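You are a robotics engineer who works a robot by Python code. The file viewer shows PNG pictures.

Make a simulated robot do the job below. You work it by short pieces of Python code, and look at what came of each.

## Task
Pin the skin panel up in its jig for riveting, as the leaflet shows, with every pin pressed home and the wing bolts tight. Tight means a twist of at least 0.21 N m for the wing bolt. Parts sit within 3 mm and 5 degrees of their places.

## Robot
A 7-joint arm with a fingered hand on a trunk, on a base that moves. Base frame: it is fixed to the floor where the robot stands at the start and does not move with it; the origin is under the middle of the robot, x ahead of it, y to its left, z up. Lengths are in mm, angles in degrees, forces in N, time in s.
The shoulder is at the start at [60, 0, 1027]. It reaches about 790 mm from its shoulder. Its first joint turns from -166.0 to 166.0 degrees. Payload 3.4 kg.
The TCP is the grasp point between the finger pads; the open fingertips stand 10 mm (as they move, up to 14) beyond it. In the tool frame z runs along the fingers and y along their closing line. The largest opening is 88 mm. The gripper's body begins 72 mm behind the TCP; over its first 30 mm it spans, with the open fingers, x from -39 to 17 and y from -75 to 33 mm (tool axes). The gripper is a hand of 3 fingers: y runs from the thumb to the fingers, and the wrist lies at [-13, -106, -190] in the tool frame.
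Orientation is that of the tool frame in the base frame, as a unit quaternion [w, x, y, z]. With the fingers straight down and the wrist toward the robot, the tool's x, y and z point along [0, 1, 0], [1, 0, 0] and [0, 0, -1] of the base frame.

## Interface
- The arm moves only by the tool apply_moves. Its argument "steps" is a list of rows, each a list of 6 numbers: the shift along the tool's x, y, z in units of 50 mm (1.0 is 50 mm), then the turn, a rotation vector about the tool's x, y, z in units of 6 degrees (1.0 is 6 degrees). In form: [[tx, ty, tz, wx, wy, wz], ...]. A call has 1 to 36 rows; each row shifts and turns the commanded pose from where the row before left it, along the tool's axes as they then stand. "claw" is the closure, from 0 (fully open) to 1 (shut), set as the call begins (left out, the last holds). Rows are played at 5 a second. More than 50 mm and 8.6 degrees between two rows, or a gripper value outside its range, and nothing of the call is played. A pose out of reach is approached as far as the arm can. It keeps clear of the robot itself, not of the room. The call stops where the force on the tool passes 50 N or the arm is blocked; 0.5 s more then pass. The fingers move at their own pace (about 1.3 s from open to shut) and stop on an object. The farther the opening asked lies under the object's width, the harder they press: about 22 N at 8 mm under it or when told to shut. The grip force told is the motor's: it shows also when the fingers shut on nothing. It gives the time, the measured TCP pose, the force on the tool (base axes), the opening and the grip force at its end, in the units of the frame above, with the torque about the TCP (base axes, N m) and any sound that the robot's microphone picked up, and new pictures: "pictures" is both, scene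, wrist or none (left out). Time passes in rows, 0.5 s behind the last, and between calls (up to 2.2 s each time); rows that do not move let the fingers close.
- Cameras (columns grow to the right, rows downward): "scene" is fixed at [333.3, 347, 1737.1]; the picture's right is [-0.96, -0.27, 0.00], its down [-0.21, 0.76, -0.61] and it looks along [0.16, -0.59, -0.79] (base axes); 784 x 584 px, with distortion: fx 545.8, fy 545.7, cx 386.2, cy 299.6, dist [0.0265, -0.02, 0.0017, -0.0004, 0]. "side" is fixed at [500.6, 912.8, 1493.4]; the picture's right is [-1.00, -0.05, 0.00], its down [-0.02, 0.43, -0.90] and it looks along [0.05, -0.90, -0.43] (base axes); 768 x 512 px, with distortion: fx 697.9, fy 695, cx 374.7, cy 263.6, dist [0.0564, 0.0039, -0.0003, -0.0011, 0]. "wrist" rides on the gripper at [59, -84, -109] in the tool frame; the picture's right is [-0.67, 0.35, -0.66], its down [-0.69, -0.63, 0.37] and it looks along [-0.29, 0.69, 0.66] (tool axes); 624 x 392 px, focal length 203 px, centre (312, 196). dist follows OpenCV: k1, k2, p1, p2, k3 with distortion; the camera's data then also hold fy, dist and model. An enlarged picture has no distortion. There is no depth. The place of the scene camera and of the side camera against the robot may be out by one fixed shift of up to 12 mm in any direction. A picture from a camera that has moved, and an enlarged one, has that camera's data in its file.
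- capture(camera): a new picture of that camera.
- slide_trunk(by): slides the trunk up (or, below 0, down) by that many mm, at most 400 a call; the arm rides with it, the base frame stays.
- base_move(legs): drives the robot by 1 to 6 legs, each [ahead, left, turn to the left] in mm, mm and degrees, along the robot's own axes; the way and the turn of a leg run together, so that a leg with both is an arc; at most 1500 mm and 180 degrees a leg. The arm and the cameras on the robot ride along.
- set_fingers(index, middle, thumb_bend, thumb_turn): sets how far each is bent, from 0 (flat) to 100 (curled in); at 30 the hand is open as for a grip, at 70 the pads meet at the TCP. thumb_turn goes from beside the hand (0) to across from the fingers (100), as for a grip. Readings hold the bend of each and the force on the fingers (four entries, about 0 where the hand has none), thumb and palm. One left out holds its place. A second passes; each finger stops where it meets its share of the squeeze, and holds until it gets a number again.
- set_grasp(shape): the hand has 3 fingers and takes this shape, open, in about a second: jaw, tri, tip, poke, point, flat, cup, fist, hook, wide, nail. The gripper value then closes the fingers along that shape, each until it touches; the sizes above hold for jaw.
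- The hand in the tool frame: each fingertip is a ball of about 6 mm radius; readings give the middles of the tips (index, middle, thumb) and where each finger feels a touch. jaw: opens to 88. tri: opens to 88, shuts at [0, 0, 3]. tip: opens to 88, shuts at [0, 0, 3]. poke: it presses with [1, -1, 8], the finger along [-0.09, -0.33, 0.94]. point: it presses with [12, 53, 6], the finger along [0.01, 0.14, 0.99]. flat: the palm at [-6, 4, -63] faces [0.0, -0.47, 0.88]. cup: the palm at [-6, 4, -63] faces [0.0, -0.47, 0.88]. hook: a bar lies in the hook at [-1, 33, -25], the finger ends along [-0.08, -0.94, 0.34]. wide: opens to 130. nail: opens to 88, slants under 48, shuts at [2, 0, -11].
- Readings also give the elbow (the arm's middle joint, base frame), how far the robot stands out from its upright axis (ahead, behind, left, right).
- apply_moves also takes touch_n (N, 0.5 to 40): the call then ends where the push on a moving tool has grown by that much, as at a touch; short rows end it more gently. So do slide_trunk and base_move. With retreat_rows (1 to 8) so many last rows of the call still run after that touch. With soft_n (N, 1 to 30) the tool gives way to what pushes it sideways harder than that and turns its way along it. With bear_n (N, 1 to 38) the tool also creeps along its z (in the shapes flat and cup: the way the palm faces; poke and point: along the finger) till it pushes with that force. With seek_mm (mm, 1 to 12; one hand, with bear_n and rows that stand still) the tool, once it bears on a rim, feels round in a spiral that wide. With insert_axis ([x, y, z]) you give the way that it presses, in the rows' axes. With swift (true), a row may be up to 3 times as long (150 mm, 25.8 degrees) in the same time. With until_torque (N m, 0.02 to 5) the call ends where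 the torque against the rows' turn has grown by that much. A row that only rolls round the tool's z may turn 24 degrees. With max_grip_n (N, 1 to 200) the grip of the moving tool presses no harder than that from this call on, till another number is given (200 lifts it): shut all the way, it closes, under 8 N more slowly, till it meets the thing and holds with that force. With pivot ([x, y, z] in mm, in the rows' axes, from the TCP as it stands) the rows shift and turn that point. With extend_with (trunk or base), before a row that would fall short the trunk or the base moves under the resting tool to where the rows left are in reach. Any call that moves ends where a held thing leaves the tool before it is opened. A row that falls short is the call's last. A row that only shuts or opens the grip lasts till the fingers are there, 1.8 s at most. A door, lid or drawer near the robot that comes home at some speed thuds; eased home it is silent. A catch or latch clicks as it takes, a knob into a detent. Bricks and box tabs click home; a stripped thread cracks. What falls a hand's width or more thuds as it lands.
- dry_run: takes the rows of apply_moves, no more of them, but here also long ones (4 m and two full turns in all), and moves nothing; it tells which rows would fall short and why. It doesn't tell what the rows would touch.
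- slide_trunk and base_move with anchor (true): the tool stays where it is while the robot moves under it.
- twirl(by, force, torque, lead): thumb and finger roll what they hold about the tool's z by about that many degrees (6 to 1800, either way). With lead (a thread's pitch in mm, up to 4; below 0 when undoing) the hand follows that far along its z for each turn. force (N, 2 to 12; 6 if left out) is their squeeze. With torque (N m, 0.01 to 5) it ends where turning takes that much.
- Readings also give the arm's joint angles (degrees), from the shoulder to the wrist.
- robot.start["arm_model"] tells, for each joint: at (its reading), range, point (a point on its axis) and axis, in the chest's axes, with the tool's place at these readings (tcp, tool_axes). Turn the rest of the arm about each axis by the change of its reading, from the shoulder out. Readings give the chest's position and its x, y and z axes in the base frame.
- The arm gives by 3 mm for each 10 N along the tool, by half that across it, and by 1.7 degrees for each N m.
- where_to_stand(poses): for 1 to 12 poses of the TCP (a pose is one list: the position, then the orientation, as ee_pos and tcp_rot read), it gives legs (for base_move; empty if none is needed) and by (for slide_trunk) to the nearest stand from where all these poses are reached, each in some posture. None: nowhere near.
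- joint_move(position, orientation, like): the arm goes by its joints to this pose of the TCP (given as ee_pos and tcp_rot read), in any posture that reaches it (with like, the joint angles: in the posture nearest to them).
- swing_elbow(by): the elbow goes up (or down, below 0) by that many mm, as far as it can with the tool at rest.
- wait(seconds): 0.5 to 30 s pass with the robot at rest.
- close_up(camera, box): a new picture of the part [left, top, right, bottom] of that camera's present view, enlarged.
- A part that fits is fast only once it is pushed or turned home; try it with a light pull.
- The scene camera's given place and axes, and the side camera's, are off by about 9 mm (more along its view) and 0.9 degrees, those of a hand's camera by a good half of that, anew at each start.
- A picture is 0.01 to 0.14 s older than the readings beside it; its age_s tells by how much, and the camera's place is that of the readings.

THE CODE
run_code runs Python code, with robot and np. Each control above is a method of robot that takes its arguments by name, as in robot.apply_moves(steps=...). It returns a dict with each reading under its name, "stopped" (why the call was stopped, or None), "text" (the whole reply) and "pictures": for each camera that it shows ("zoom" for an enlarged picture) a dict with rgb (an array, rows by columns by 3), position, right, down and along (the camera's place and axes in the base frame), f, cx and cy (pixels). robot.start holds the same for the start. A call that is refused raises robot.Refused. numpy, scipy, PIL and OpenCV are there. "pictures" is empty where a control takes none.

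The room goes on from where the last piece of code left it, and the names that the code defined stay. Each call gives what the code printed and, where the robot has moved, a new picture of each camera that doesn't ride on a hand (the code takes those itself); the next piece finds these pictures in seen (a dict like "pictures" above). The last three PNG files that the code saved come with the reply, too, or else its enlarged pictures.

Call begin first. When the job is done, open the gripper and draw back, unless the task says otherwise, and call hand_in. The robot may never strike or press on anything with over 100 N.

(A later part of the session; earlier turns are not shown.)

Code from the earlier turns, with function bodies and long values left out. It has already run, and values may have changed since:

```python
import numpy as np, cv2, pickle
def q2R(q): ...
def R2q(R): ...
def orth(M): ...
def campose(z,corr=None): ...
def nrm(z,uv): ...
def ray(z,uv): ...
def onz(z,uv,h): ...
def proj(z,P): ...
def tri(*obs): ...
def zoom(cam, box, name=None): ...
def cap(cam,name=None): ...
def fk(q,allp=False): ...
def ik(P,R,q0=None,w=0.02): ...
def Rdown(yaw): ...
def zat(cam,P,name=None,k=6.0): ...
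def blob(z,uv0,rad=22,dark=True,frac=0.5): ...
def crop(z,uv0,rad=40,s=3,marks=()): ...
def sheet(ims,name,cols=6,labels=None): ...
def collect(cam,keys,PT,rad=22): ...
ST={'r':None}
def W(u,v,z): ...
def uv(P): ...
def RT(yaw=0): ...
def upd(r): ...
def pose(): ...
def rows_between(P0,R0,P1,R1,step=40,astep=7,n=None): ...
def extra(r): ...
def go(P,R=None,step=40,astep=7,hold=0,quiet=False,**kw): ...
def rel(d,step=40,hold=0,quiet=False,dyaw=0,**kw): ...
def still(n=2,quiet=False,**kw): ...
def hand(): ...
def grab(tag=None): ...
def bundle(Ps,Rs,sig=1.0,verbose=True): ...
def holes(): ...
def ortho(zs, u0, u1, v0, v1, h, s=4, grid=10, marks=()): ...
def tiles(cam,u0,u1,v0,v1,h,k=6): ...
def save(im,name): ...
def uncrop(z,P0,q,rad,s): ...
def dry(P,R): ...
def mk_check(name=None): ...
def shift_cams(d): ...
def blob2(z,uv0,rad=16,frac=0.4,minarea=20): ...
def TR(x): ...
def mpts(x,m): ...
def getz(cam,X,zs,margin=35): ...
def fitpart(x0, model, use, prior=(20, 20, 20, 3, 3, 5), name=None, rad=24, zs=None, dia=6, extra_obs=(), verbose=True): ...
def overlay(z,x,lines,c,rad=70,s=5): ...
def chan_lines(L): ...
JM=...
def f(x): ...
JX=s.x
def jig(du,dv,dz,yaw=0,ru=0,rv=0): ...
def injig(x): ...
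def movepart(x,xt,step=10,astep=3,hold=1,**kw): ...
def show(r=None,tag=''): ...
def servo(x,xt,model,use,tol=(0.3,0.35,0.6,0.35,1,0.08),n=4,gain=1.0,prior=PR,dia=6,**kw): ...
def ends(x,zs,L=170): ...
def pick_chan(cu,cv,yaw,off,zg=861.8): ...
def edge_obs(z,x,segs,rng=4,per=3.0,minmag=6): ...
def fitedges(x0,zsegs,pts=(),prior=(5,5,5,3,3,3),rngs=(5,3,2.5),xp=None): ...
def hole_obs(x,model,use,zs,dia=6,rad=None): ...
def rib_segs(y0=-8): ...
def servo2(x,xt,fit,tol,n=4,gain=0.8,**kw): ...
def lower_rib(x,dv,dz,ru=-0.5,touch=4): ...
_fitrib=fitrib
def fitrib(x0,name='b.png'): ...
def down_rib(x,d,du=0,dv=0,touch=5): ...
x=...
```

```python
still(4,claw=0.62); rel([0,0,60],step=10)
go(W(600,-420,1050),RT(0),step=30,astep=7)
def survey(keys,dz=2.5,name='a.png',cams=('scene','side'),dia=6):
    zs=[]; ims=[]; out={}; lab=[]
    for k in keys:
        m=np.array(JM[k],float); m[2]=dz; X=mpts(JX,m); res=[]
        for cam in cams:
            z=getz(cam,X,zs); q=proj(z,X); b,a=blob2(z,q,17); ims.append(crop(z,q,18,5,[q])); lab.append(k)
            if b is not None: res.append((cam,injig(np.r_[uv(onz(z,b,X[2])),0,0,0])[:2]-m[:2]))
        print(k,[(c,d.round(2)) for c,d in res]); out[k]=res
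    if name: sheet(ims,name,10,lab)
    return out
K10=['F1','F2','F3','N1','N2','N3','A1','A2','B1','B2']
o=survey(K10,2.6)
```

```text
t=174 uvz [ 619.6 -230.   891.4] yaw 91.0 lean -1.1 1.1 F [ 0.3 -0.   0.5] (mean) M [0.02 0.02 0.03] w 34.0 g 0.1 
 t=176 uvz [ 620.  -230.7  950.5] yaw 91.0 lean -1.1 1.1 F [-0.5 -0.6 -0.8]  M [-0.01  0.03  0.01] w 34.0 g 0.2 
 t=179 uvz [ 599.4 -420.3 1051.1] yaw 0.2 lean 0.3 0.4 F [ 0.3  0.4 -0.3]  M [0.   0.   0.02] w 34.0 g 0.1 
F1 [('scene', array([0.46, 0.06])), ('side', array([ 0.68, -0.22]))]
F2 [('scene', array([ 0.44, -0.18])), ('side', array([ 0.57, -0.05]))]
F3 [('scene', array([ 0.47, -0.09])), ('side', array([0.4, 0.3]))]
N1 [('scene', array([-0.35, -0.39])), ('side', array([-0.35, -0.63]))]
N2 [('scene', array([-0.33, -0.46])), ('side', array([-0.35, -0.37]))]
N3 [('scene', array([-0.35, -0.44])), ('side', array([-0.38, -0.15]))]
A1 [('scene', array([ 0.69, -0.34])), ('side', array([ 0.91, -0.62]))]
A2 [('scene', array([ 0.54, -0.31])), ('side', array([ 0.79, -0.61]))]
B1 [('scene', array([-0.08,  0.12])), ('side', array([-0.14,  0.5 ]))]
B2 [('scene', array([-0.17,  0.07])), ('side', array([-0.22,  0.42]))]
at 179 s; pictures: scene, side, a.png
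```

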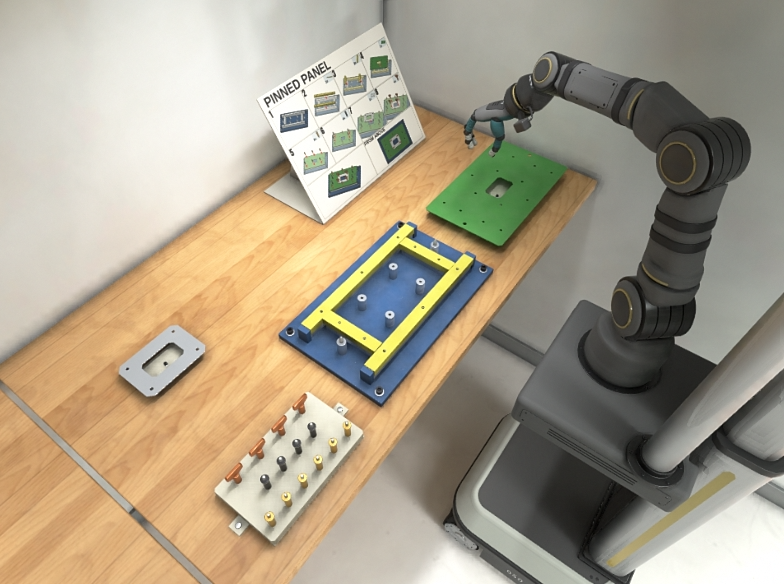

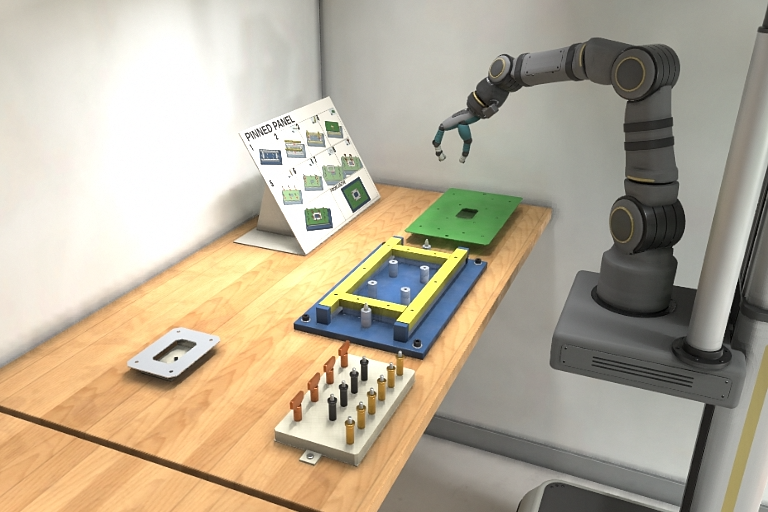

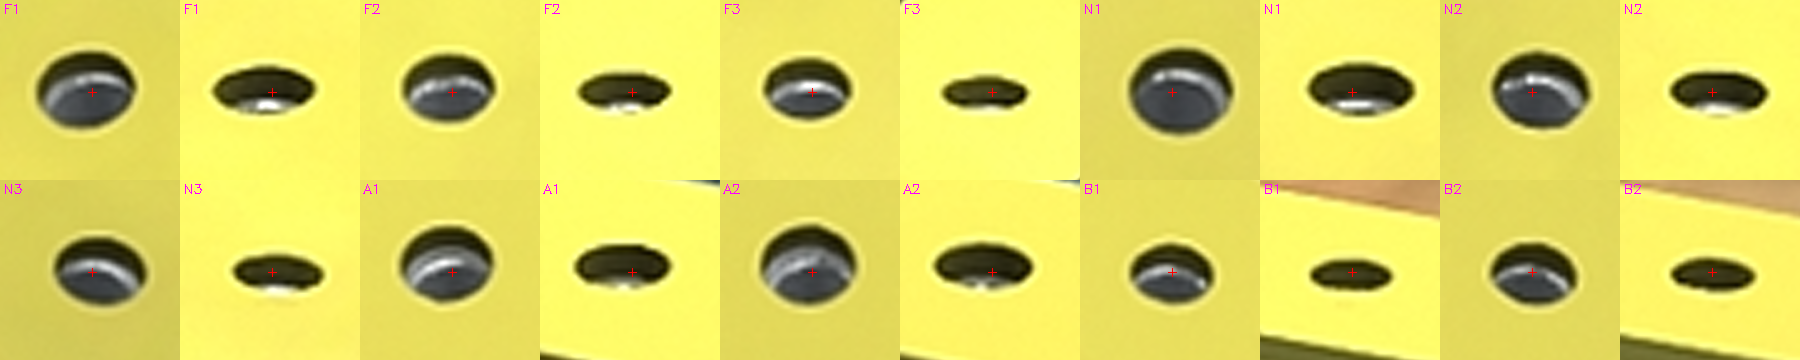

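```python
go(W(560,-200,1180),RT(0))
z1=zat('scene',W(589,-528,880)); z2=zat('side',W(589,-528,880))
sheet([crop(z,proj(z,W(589,-528,880)),110,4) for z in (z1,z2)],'a.png',2)
save(np.concatenate([ortho(z1,540,640,-590,-450,880.3,6),ortho(z1,540,640,-590,-450,853,6)],1),'b.png')
z3=zat('scene',W(845,265,870)); z4=zat('side',W(845,265,870))
sheet([z3['rgb'],z4['rgb']],'c.png',2)
```

```text
t=182 uvz [ 560.7 -198.1 1178.7] yaw 0.0 lean -0.0 -0.3 F [ 0.1  0.1 -0.4]  M [-0.01 -0.04  0.01] w 33.9 g 0.0
at 182 s; pictures: scene, side, a.png, b.png, c.png
```

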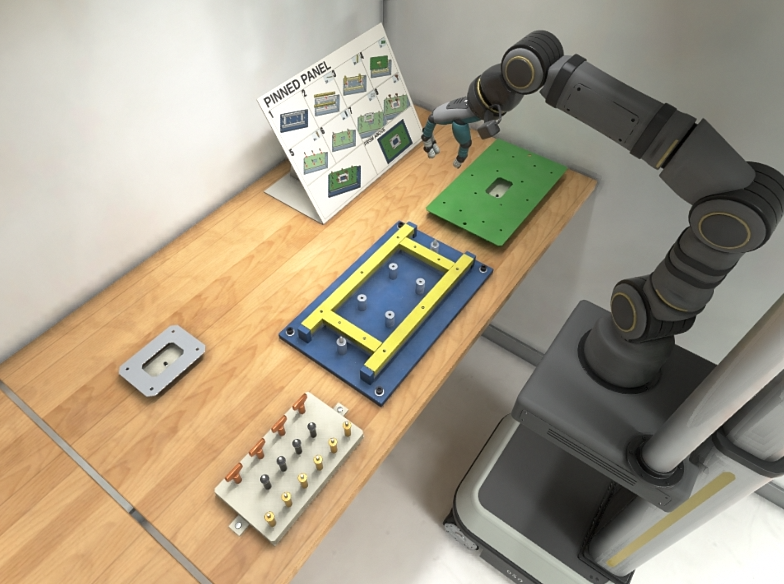

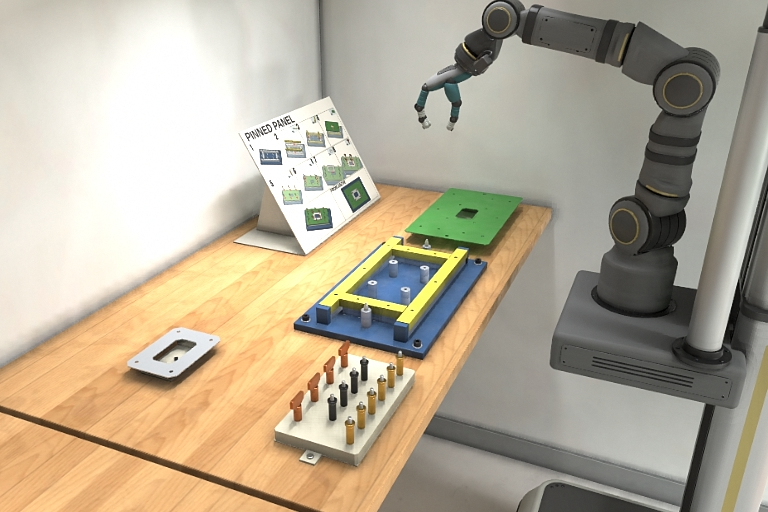

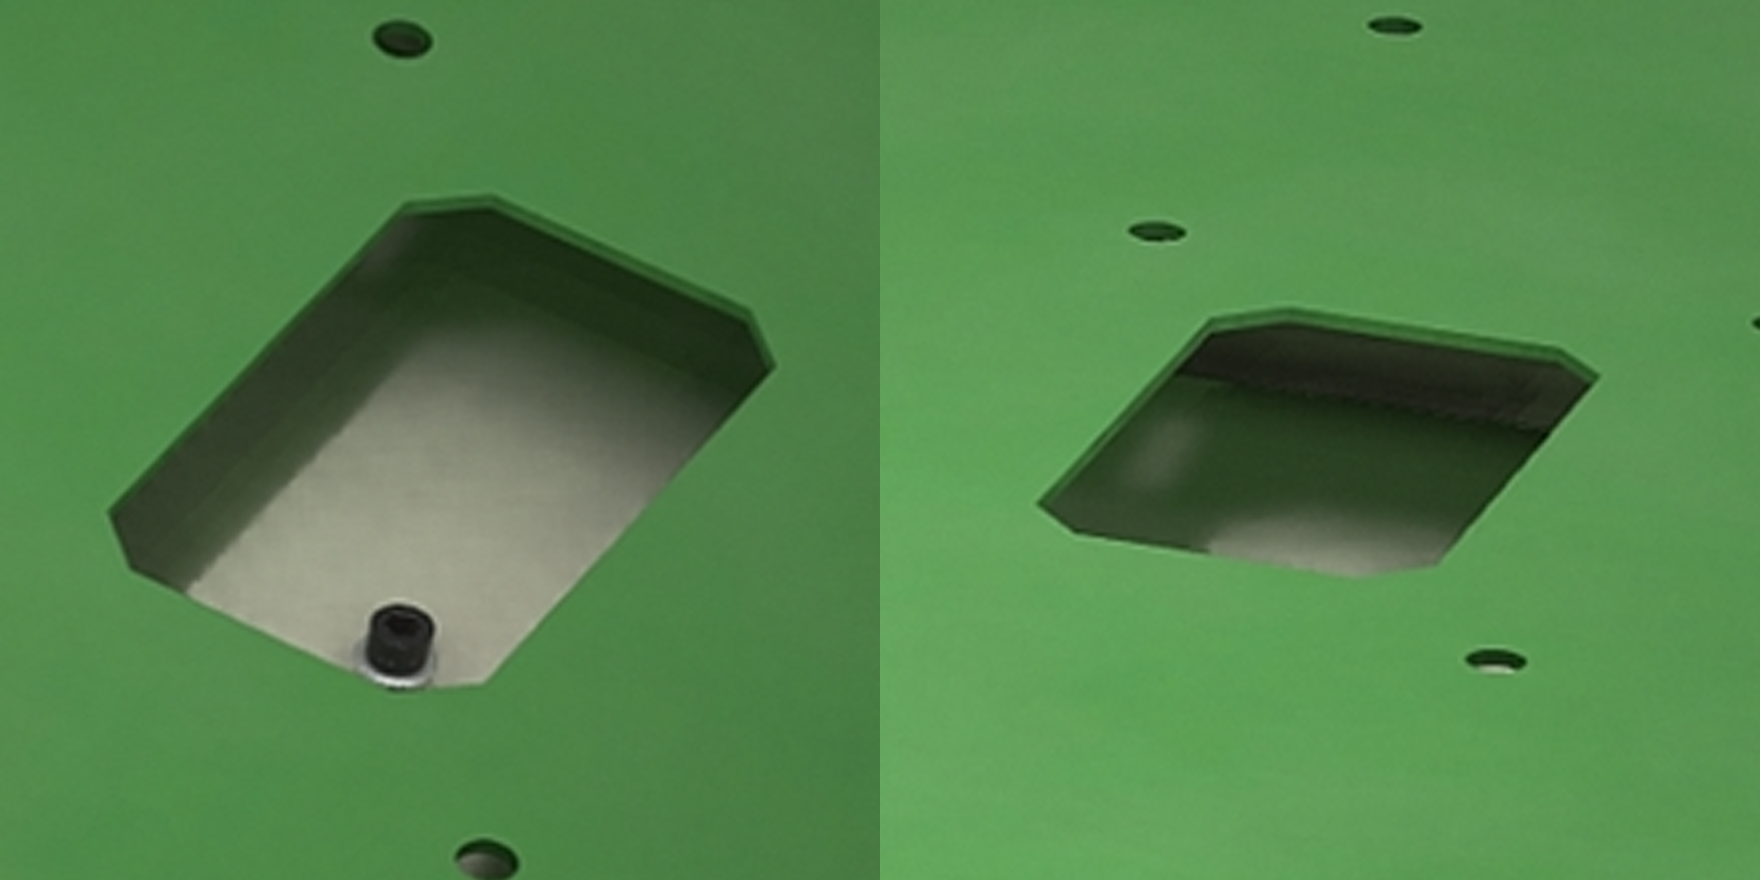

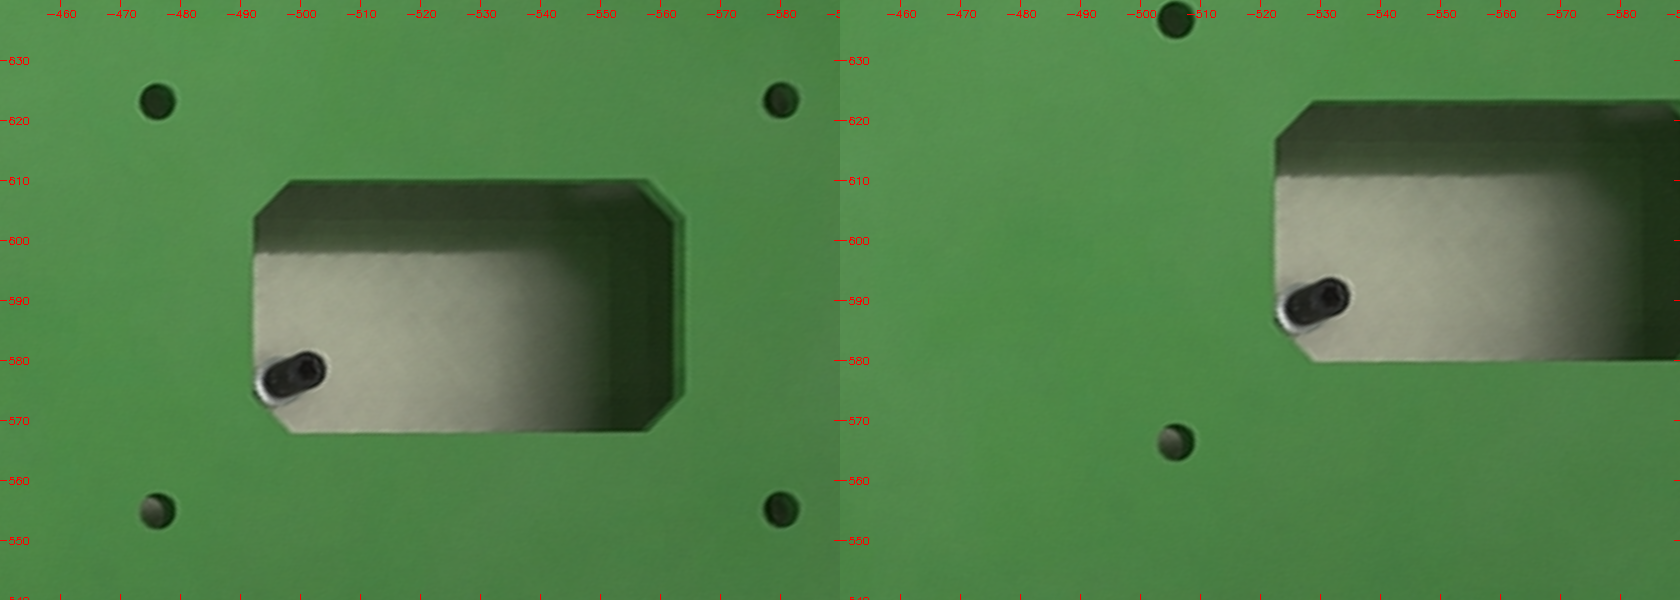

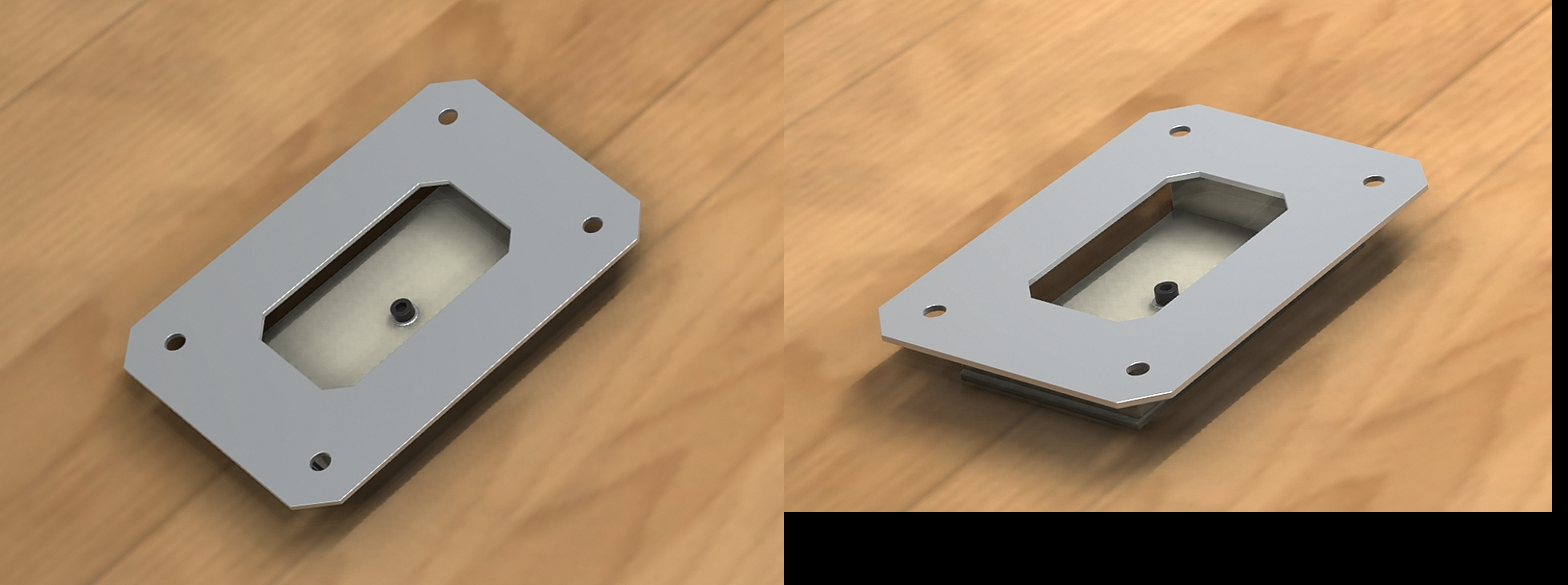

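```python
SKH=np.array([[75,125,0],[75,0,0],[75,-125,0],[-75,125,0],[-75,0,0],[-75,-125,0],[30,125,0],[-30,125,0],[30,-125,0],[-30,-125,0],[34,52,0],[-34,52,0],[34,-52,0],[-34,-52,0.]])
xS,zs=fitpart([588.9,-528.3,880.3,0,0,0.15],SKH,{'scene':[0,2,3,5,6,7,8,9,10,13],'side':[0,2,3,5,6,7,10,13]},name='a.png',rad=18)
r=upd(robot.base_move(legs=[[-90,-50,-1.2]])); show(); print(uv(r['chest position']),r['robot x, y, heading'])
go(W(528,-527.3,960),RT(0.15),claw=0.0)
go(W(528,-527.3,897),RT(0.15),step=15,hold=2); hand()
P,R=pose(); zat('side',P,'c.png',6); zat('scene',P,'b.png',6);
```

```text
fit [ 588.97 -528.04  880.32    0.05   -0.12    0.15] n 18 of 18 maxres 0.95
 t=183 uvz [ 471.6 -260.2 1179.1] yaw -1.4 lean 0.1 -0.2 F [ 0.3 -0.1 -0.2]  M [-0.04  0.03  0.02] w 33.9 g 0.1 
[  24.75 -302.74 1026.5 ] [-85.1, -287.2, -21.5]
 t=186 uvz [ 529.  -525.8  960.1] yaw -0.1 lean -0.2 0.1 F [ 0.5 -0.4 -0.1]  M [0.01 0.   0.  ] w 87.2 g 0.1 
 t=188 uvz [ 527.8 -526.5  896.1] yaw 0.4 lean 0.1 -0.2 F [ 0.1  0.2 -0.2] (mean) M [0.   0.02 0.02] w 87.2 g 0.1 
shape jaw bend [30.0, 30.0, 30.0, 97.0] ff [0.0, 0.0, 0.0, 0.0, 0.0, 0.0] tips [[4.9, 49.2, 2.0], [-9.3, 49.2, 2.9], [0.1, -49.0, 0.5]] q [53.0, 27.1, 22.3, 101.8, 27.5, 24.5, -59.0]
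at 188 s; pictures: scene, side, a.png, c.png, b.png
```

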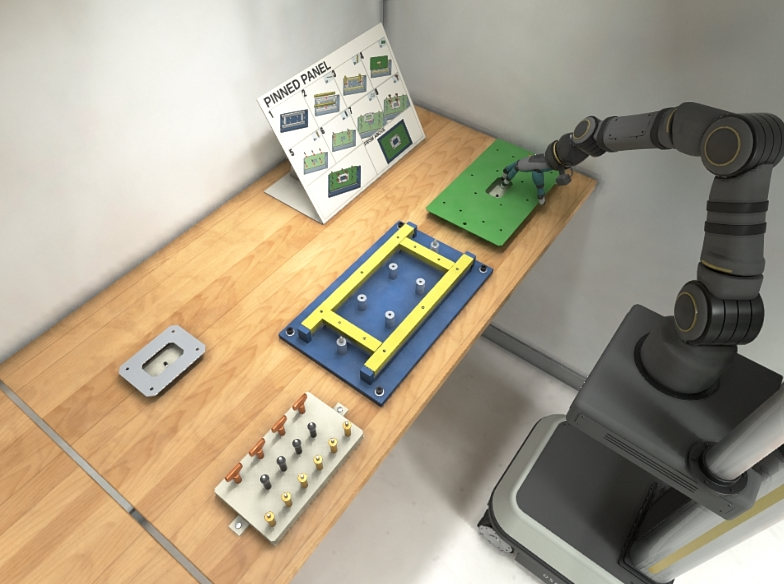

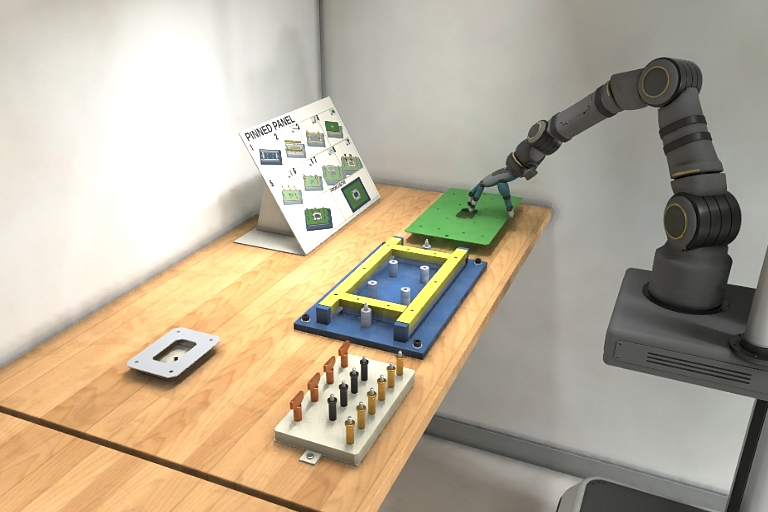

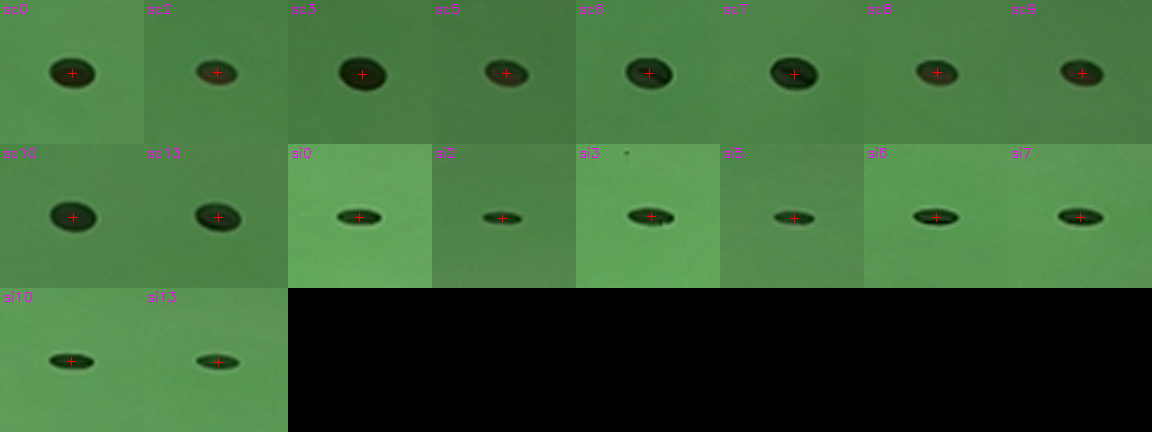

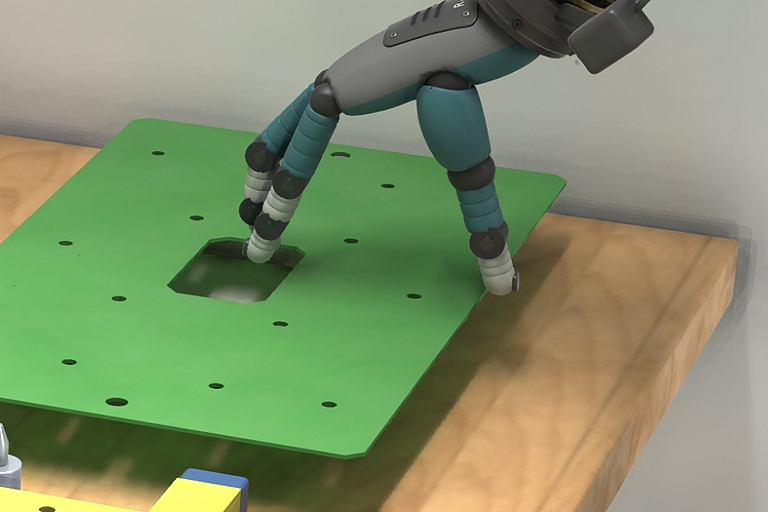

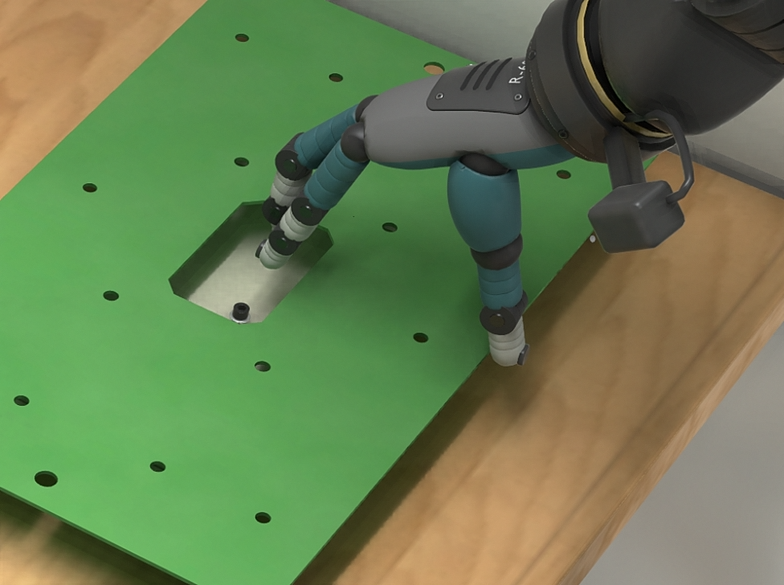

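```python
r=go(W(528,-527.3,880),RT(0.15),step=2,touch_n=2.5,hold=1)
if not r['stopped']:
    still(8,claw=1.0,max_grip_n=200); hand(); print(ST['r'].get('touch'))
P,R=pose(); zat('side',P,'c.png',6); zat('scene',P,'b.png',6);
SKU={'scene':[0,2,3,6,7,10],'side':[0,2,3,6,7,10]}
x,zs=fitpart(xS,SKH,SKU,name='a.png',rad=18)
```

```text
t=190 uvz [ 529.3 -527.8  880.3] yaw 0.4 lean 0.1 -0.2 F [-0.2  0.3  0.2]  M [ 0.   -0.01 -0.01] w 87.2 g 0.1 
 t=192 uvz [ 528.8 -527.9  879.9] yaw 0.4 lean -0.1 -0.2 F [-0.6  0.1  0. ] (mean) M [0.06 0.21 0.03] w 74.4 g 22.0 
shape jaw bend [38.0, 39.0, 34.0, 98.0] ff [13.9, 8.6, 0.0, 0.1, 22.6, 0.0] tips [[5.0, 40.6, 3.0], [-8.9, 40.4, 3.1], [-0.5, -45.7, 2.8]] q [53.1, 29.6, 22.5, 101.6, 27.5, 22.8, -60.2]
[[4.6, 38.9, -0.5], [-9.0, 37.7, 0.5], [0.5, -40.4, -1.2]]
fit [ 589.58 -528.04  880.8     0.07   -0.66    0.22] n 12 of 12 maxres 0.59
at 192 s; pictures: scene, side, c.png, b.png, a.png
```

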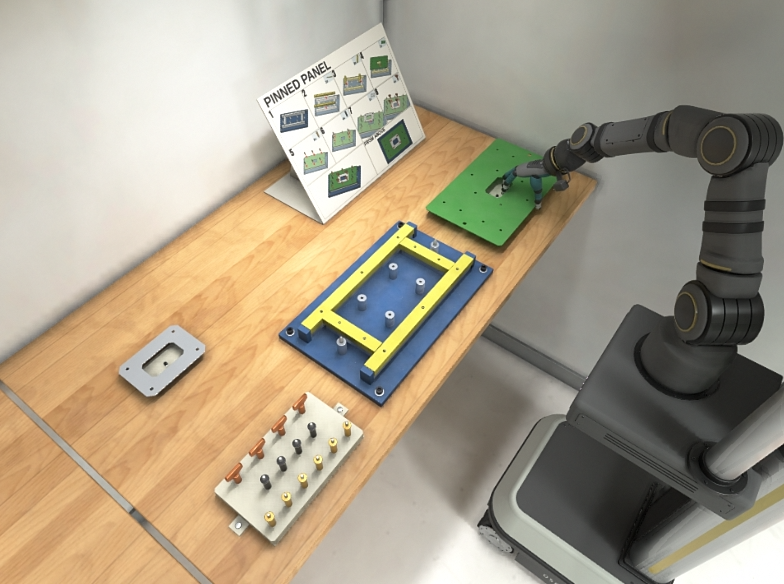

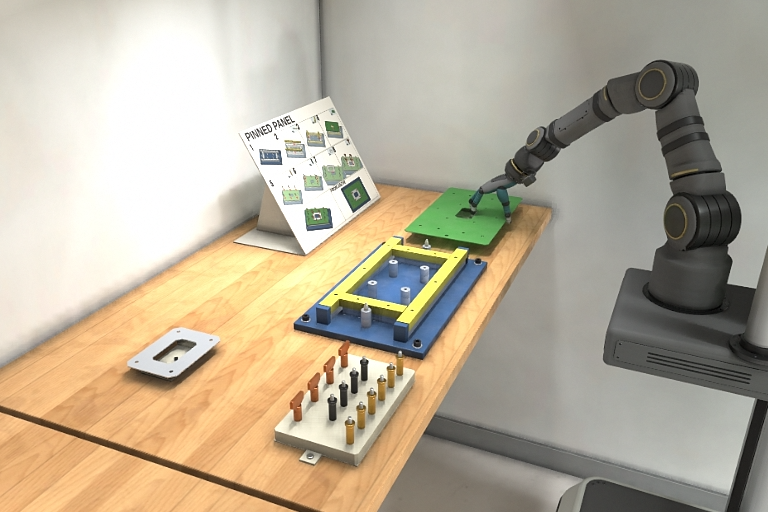

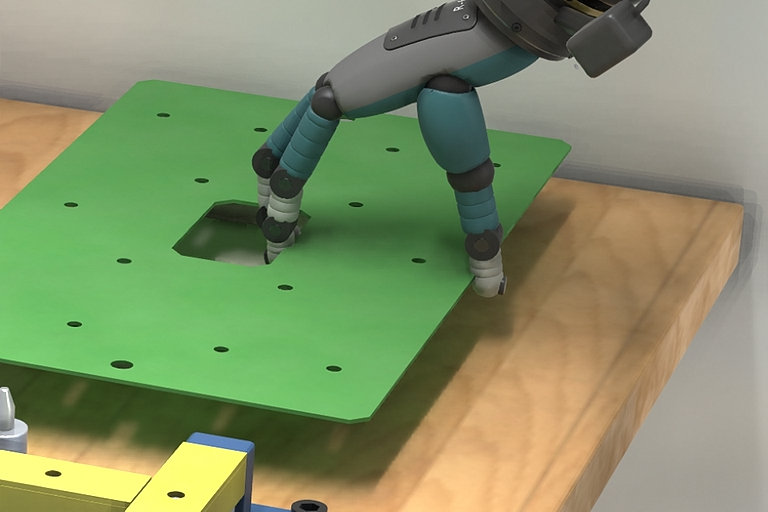

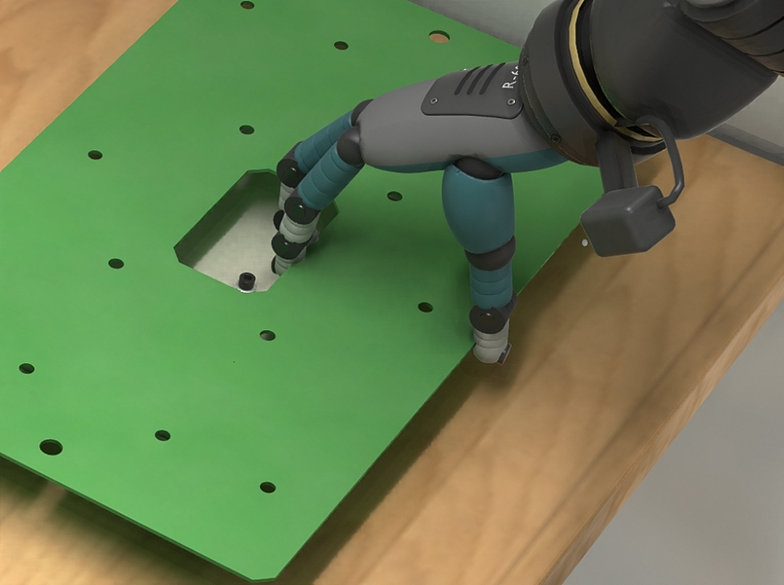

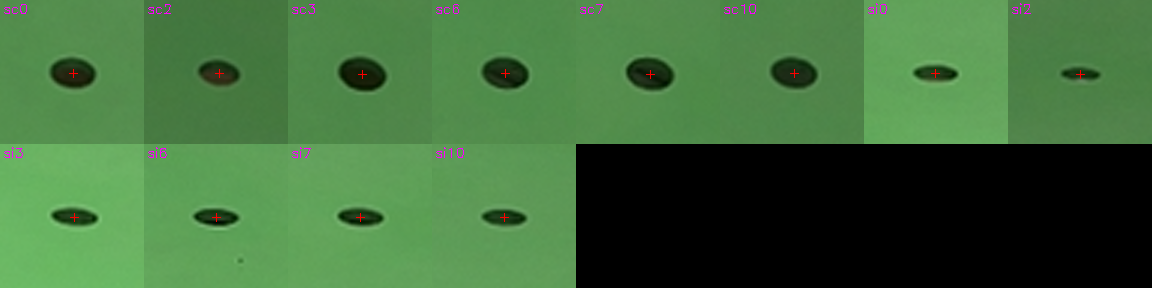

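```python
r=rel([0,0,8],step=2,hold=2); hand(); print(r.get('touch'))
x,zs=fitpart(x+[0,0,6,0,0,0],SKH,SKU,name='a.png',rad=26)
r=upd(robot.wait(seconds=3)); show(); print(r.get('touch'))
x,zs=fitpart(x,SKH,SKU,name='a.png',rad=22)
```

```text
t=194 uvz [ 528.  -527.8  887.7] yaw 0.4 lean -0.2 -0.1 F [-0.3  0.1 -3. ] (mean) M [0.04 0.21 0.  ] w 74.3 g 21.8 
shape jaw bend [38.0, 39.0, 34.0, 98.0] ff [13.9, 8.4, 0.1, 0.0, 21.4, 0.0] tips [[4.1, 41.5, 2.6], [-8.9, 40.4, 3.1], [-0.3, -44.0, 2.7]] q [53.0, 28.4, 22.2, 101.5, 27.3, 23.8, -59.4]
[[5.5, 38.9, 0.5], [-9.3, 38.3, 0.2], [0.8, -40.2, -0.2]]
fit [ 588.86 -527.83  887.97   -3.89   -0.96    0.05] n 12 of 12 maxres 0.33
 t=197 uvz [ 528.  -528.   887.8] yaw 0.4 lean -0.2 -0.1 F [ 0.  -0.  -3.3] (mean) M [0.01 0.22 0.  ] w 74.3 g 22.3 
[[5.0, 39.0, 0.8], [-8.1, 37.3, -0.1], [0.5, -41.4, 1.2]]
fit [ 588.47 -528.09  888.05   -3.87   -1.2     0.64] n 11 of 12 maxres 0.49
at 197 s; pictures: scene, side, a.png
```

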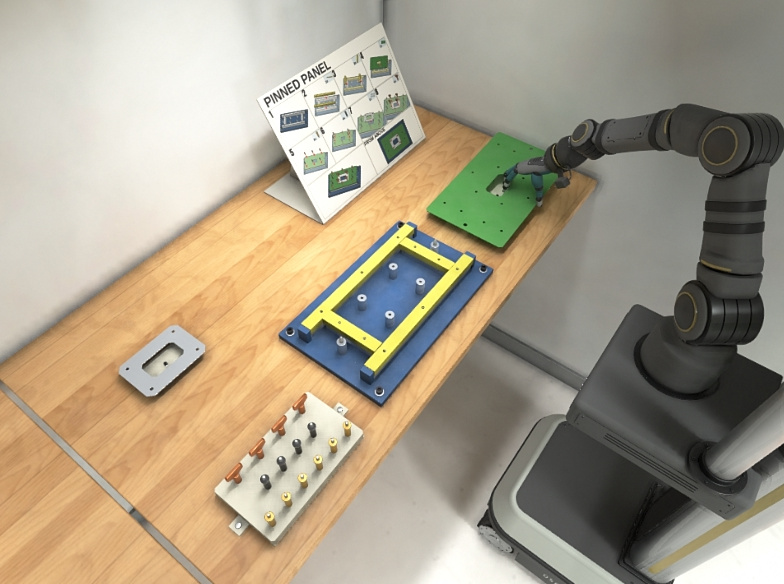

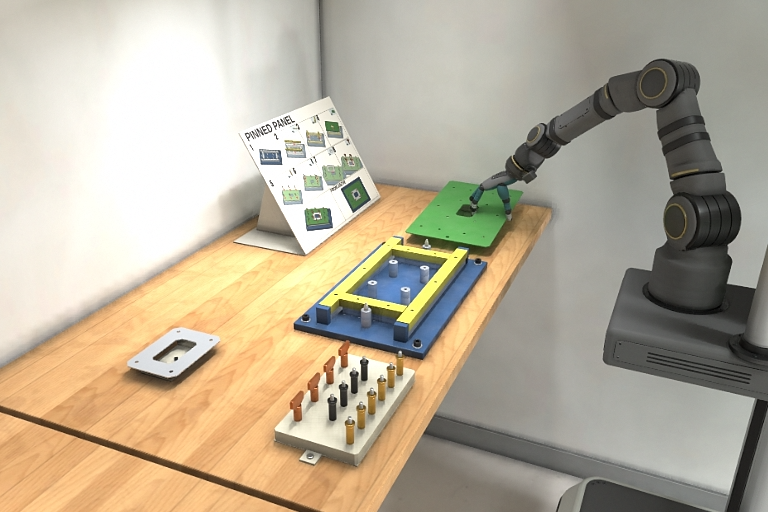

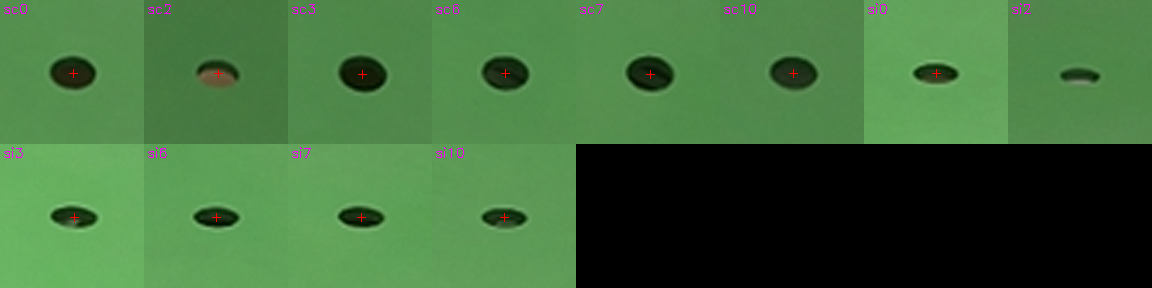

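```python
r=rel([0,0,6],step=2,hold=3); hand(); print(r.get('touch'))
x,zs=fitpart(x+[0,0,6,0,0,0],SKH,SKU,name='a.png',rad=28)
```

```text
t=198 uvz [ 528.5 -528.2  893.7] yaw 0.4 lean -0.3 0.0 F [-0.3  0.  -3.4] (mean) M [-0.    0.2  -0.01] w 74.1 g 21.9 
shape jaw bend [38.0, 40.0, 34.0, 98.0] ff [14.9, 6.1, 0.0, 0.1, 20.4, 0.0] tips [[4.6, 39.6, 3.8], [-10.2, 38.3, 3.8], [0.8, -44.4, 2.8]] q [52.9, 27.8, 22.1, 101.2, 27.2, 24.8, -58.9]
[[4.7, 38.2, 0.8], [-8.7, 37.2, 0.1], [1.2, -41.7, 1.2]]
fit [ 588.88 -527.54  893.99   -7.45   -1.27    0.57] n 11 of 12 maxres 1.16
at 198 s; pictures: scene, side, a.png
```

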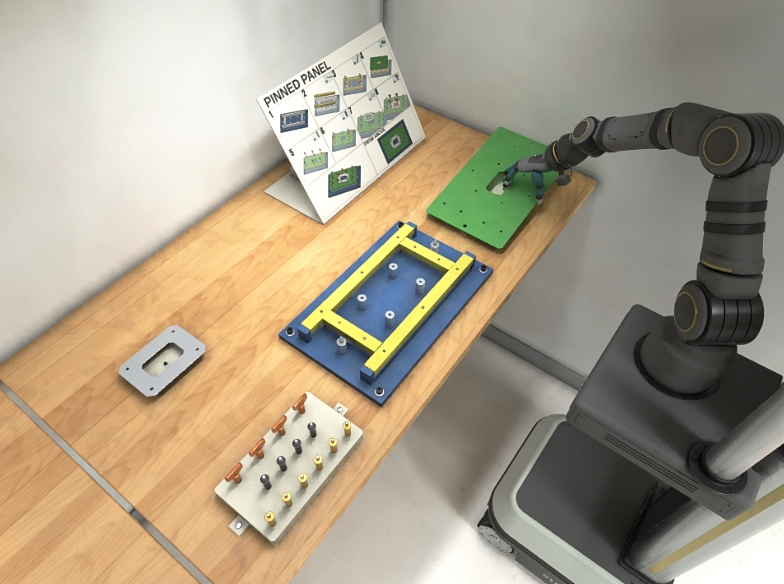

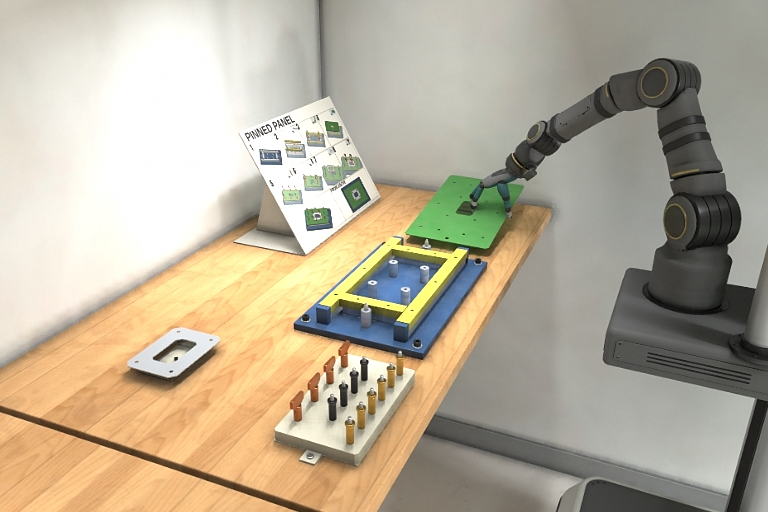

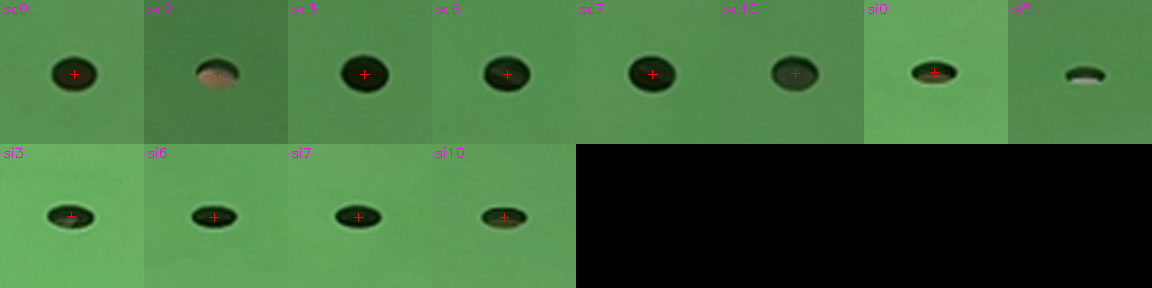

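```python
xt=x.copy(); xt[3]+=4; xt[2]+=2
r=movepart(x,xt,astep=0.8,hold=3); hand(); print(r.get('touch'))
x,zs=fitpart(xt,SKH,SKU,name='a.png',rad=34,prior=(5,5,5,10,3,3))
r=upd(robot.wait(seconds=3)); show(); print(r.get('touch'))
x,zs=fitpart(x,SKH,SKU,name='a.png',rad=26,prior=(5,5,5,10,3,3))
```

```text
t=200 uvz [ 528.7 -528.4  896.6] yaw 0.5 lean 0.1 4.0 F [ 0.3 -0.  -3.3] (mean) M [0.05 0.19 0.03] w 74.1 g 22.3 
shape jaw bend [38.0, 40.0, 34.0, 98.0] ff [14.9, 5.7, 0.0, 0.0, 19.8, 0.0] tips [[4.6, 39.6, 3.8], [-8.4, 38.0, 3.2], [0.8, -44.4, 2.8]] q [55.1, 29.4, 23.3, 99.0, 29.2, 28.6, -59.7]
[[5.7, 37.3, 1.0], [-9.0, 38.4, -1.9], [1.1, -40.7, 1.2]]
fit [ 589.05 -527.79  896.85   -8.66   -1.95    0.58] n 10 of 12 maxres 0.56
 t=203 uvz [ 528.7 -528.4  896.6] yaw 0.3 lean 0.1 4.0 F [ 0.1  0.  -3.4] (mean) M [-0.01  0.22  0.01] w 74.0 g 22.0 
[[5.1, 38.3, 0.9], [-9.0, 38.2, -1.9], [0.3, -40.8, 0.4]]
fit [ 588.97 -527.64  896.8    -8.59   -1.99    1.03] n 10 of 12 maxres 0.57
at 203 s; pictures: scene, side, a.png
```

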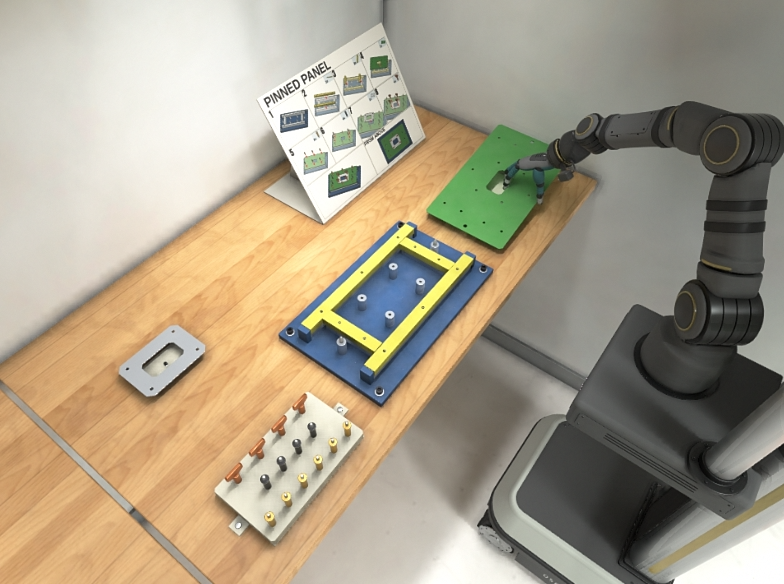

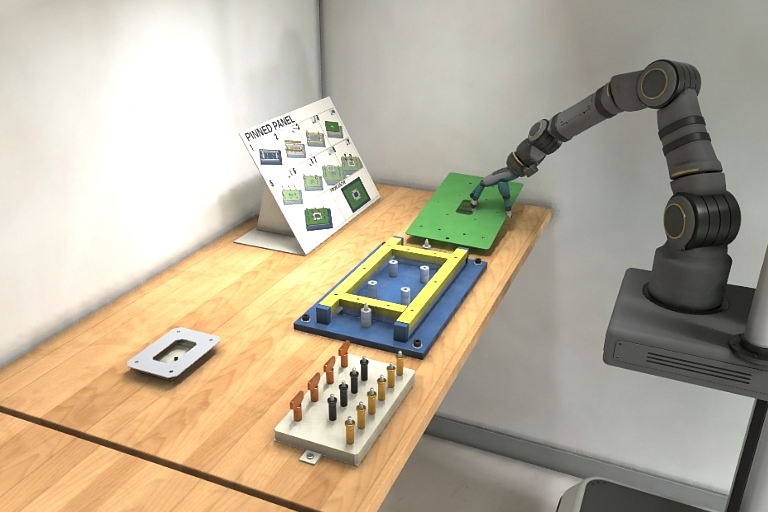

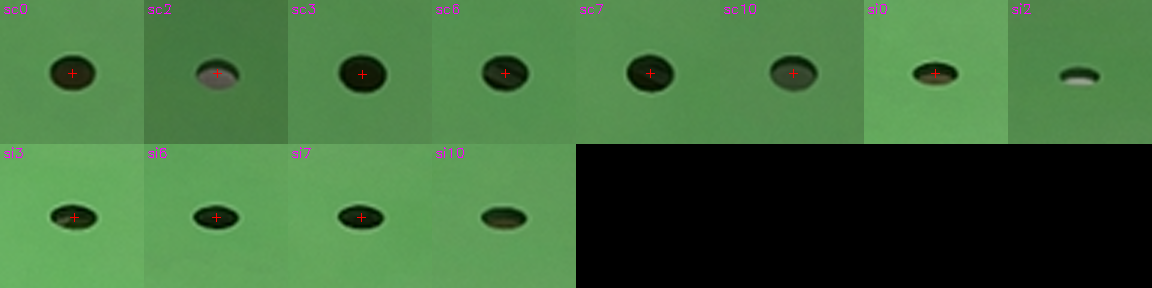

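```python
P,R=pose(); z=zat('side',P+W(40,0,0)); z2=zat('scene',P+W(40,0,0))
sheet([crop(z,proj(z,P+W(40,0,0)),70,6),crop(z2,proj(z2,P+W(40,0,0)),70,6)],'b.png',2)
r=go(W(528.5,-528,881),RT(0.2),step=1.5,astep=0.6,hold=2); hand(); print(r.get('touch'))
x,zs=fitpart(xS,SKH,SKU,name='a.png',rad=34,prior=(5,5,5,10,3,3))
```

```text
t=206 uvz [ 529.  -528.1  881.5] yaw 0.6 lean -0.1 0.3 F [-0.2  0.2 -2.9] (mean) M [-0.01  0.2   0.05] w 73.6 g 21.8 
shape jaw bend [39.0, 40.0, 34.0, 98.0] ff [14.6, 7.6, 0.1, 0.0, 20.8, 0.1] tips [[4.6, 39.6, 3.8], [-9.2, 38.9, 4.1], [0.7, -45.2, 3.3]] q [53.6, 29.4, 22.9, 101.7, 28.1, 23.1, -60.5]
[[4.8, 38.0, -0.9], [-9.5, 38.9, -1.4], [0.0, -40.9, 1.3]]
fit [ 588.56 -527.42  883.44   -0.14   -3.03    0.58] n 12 of 12 maxres 0.91
at 206 s; pictures: scene, side, b.png, a.png
```

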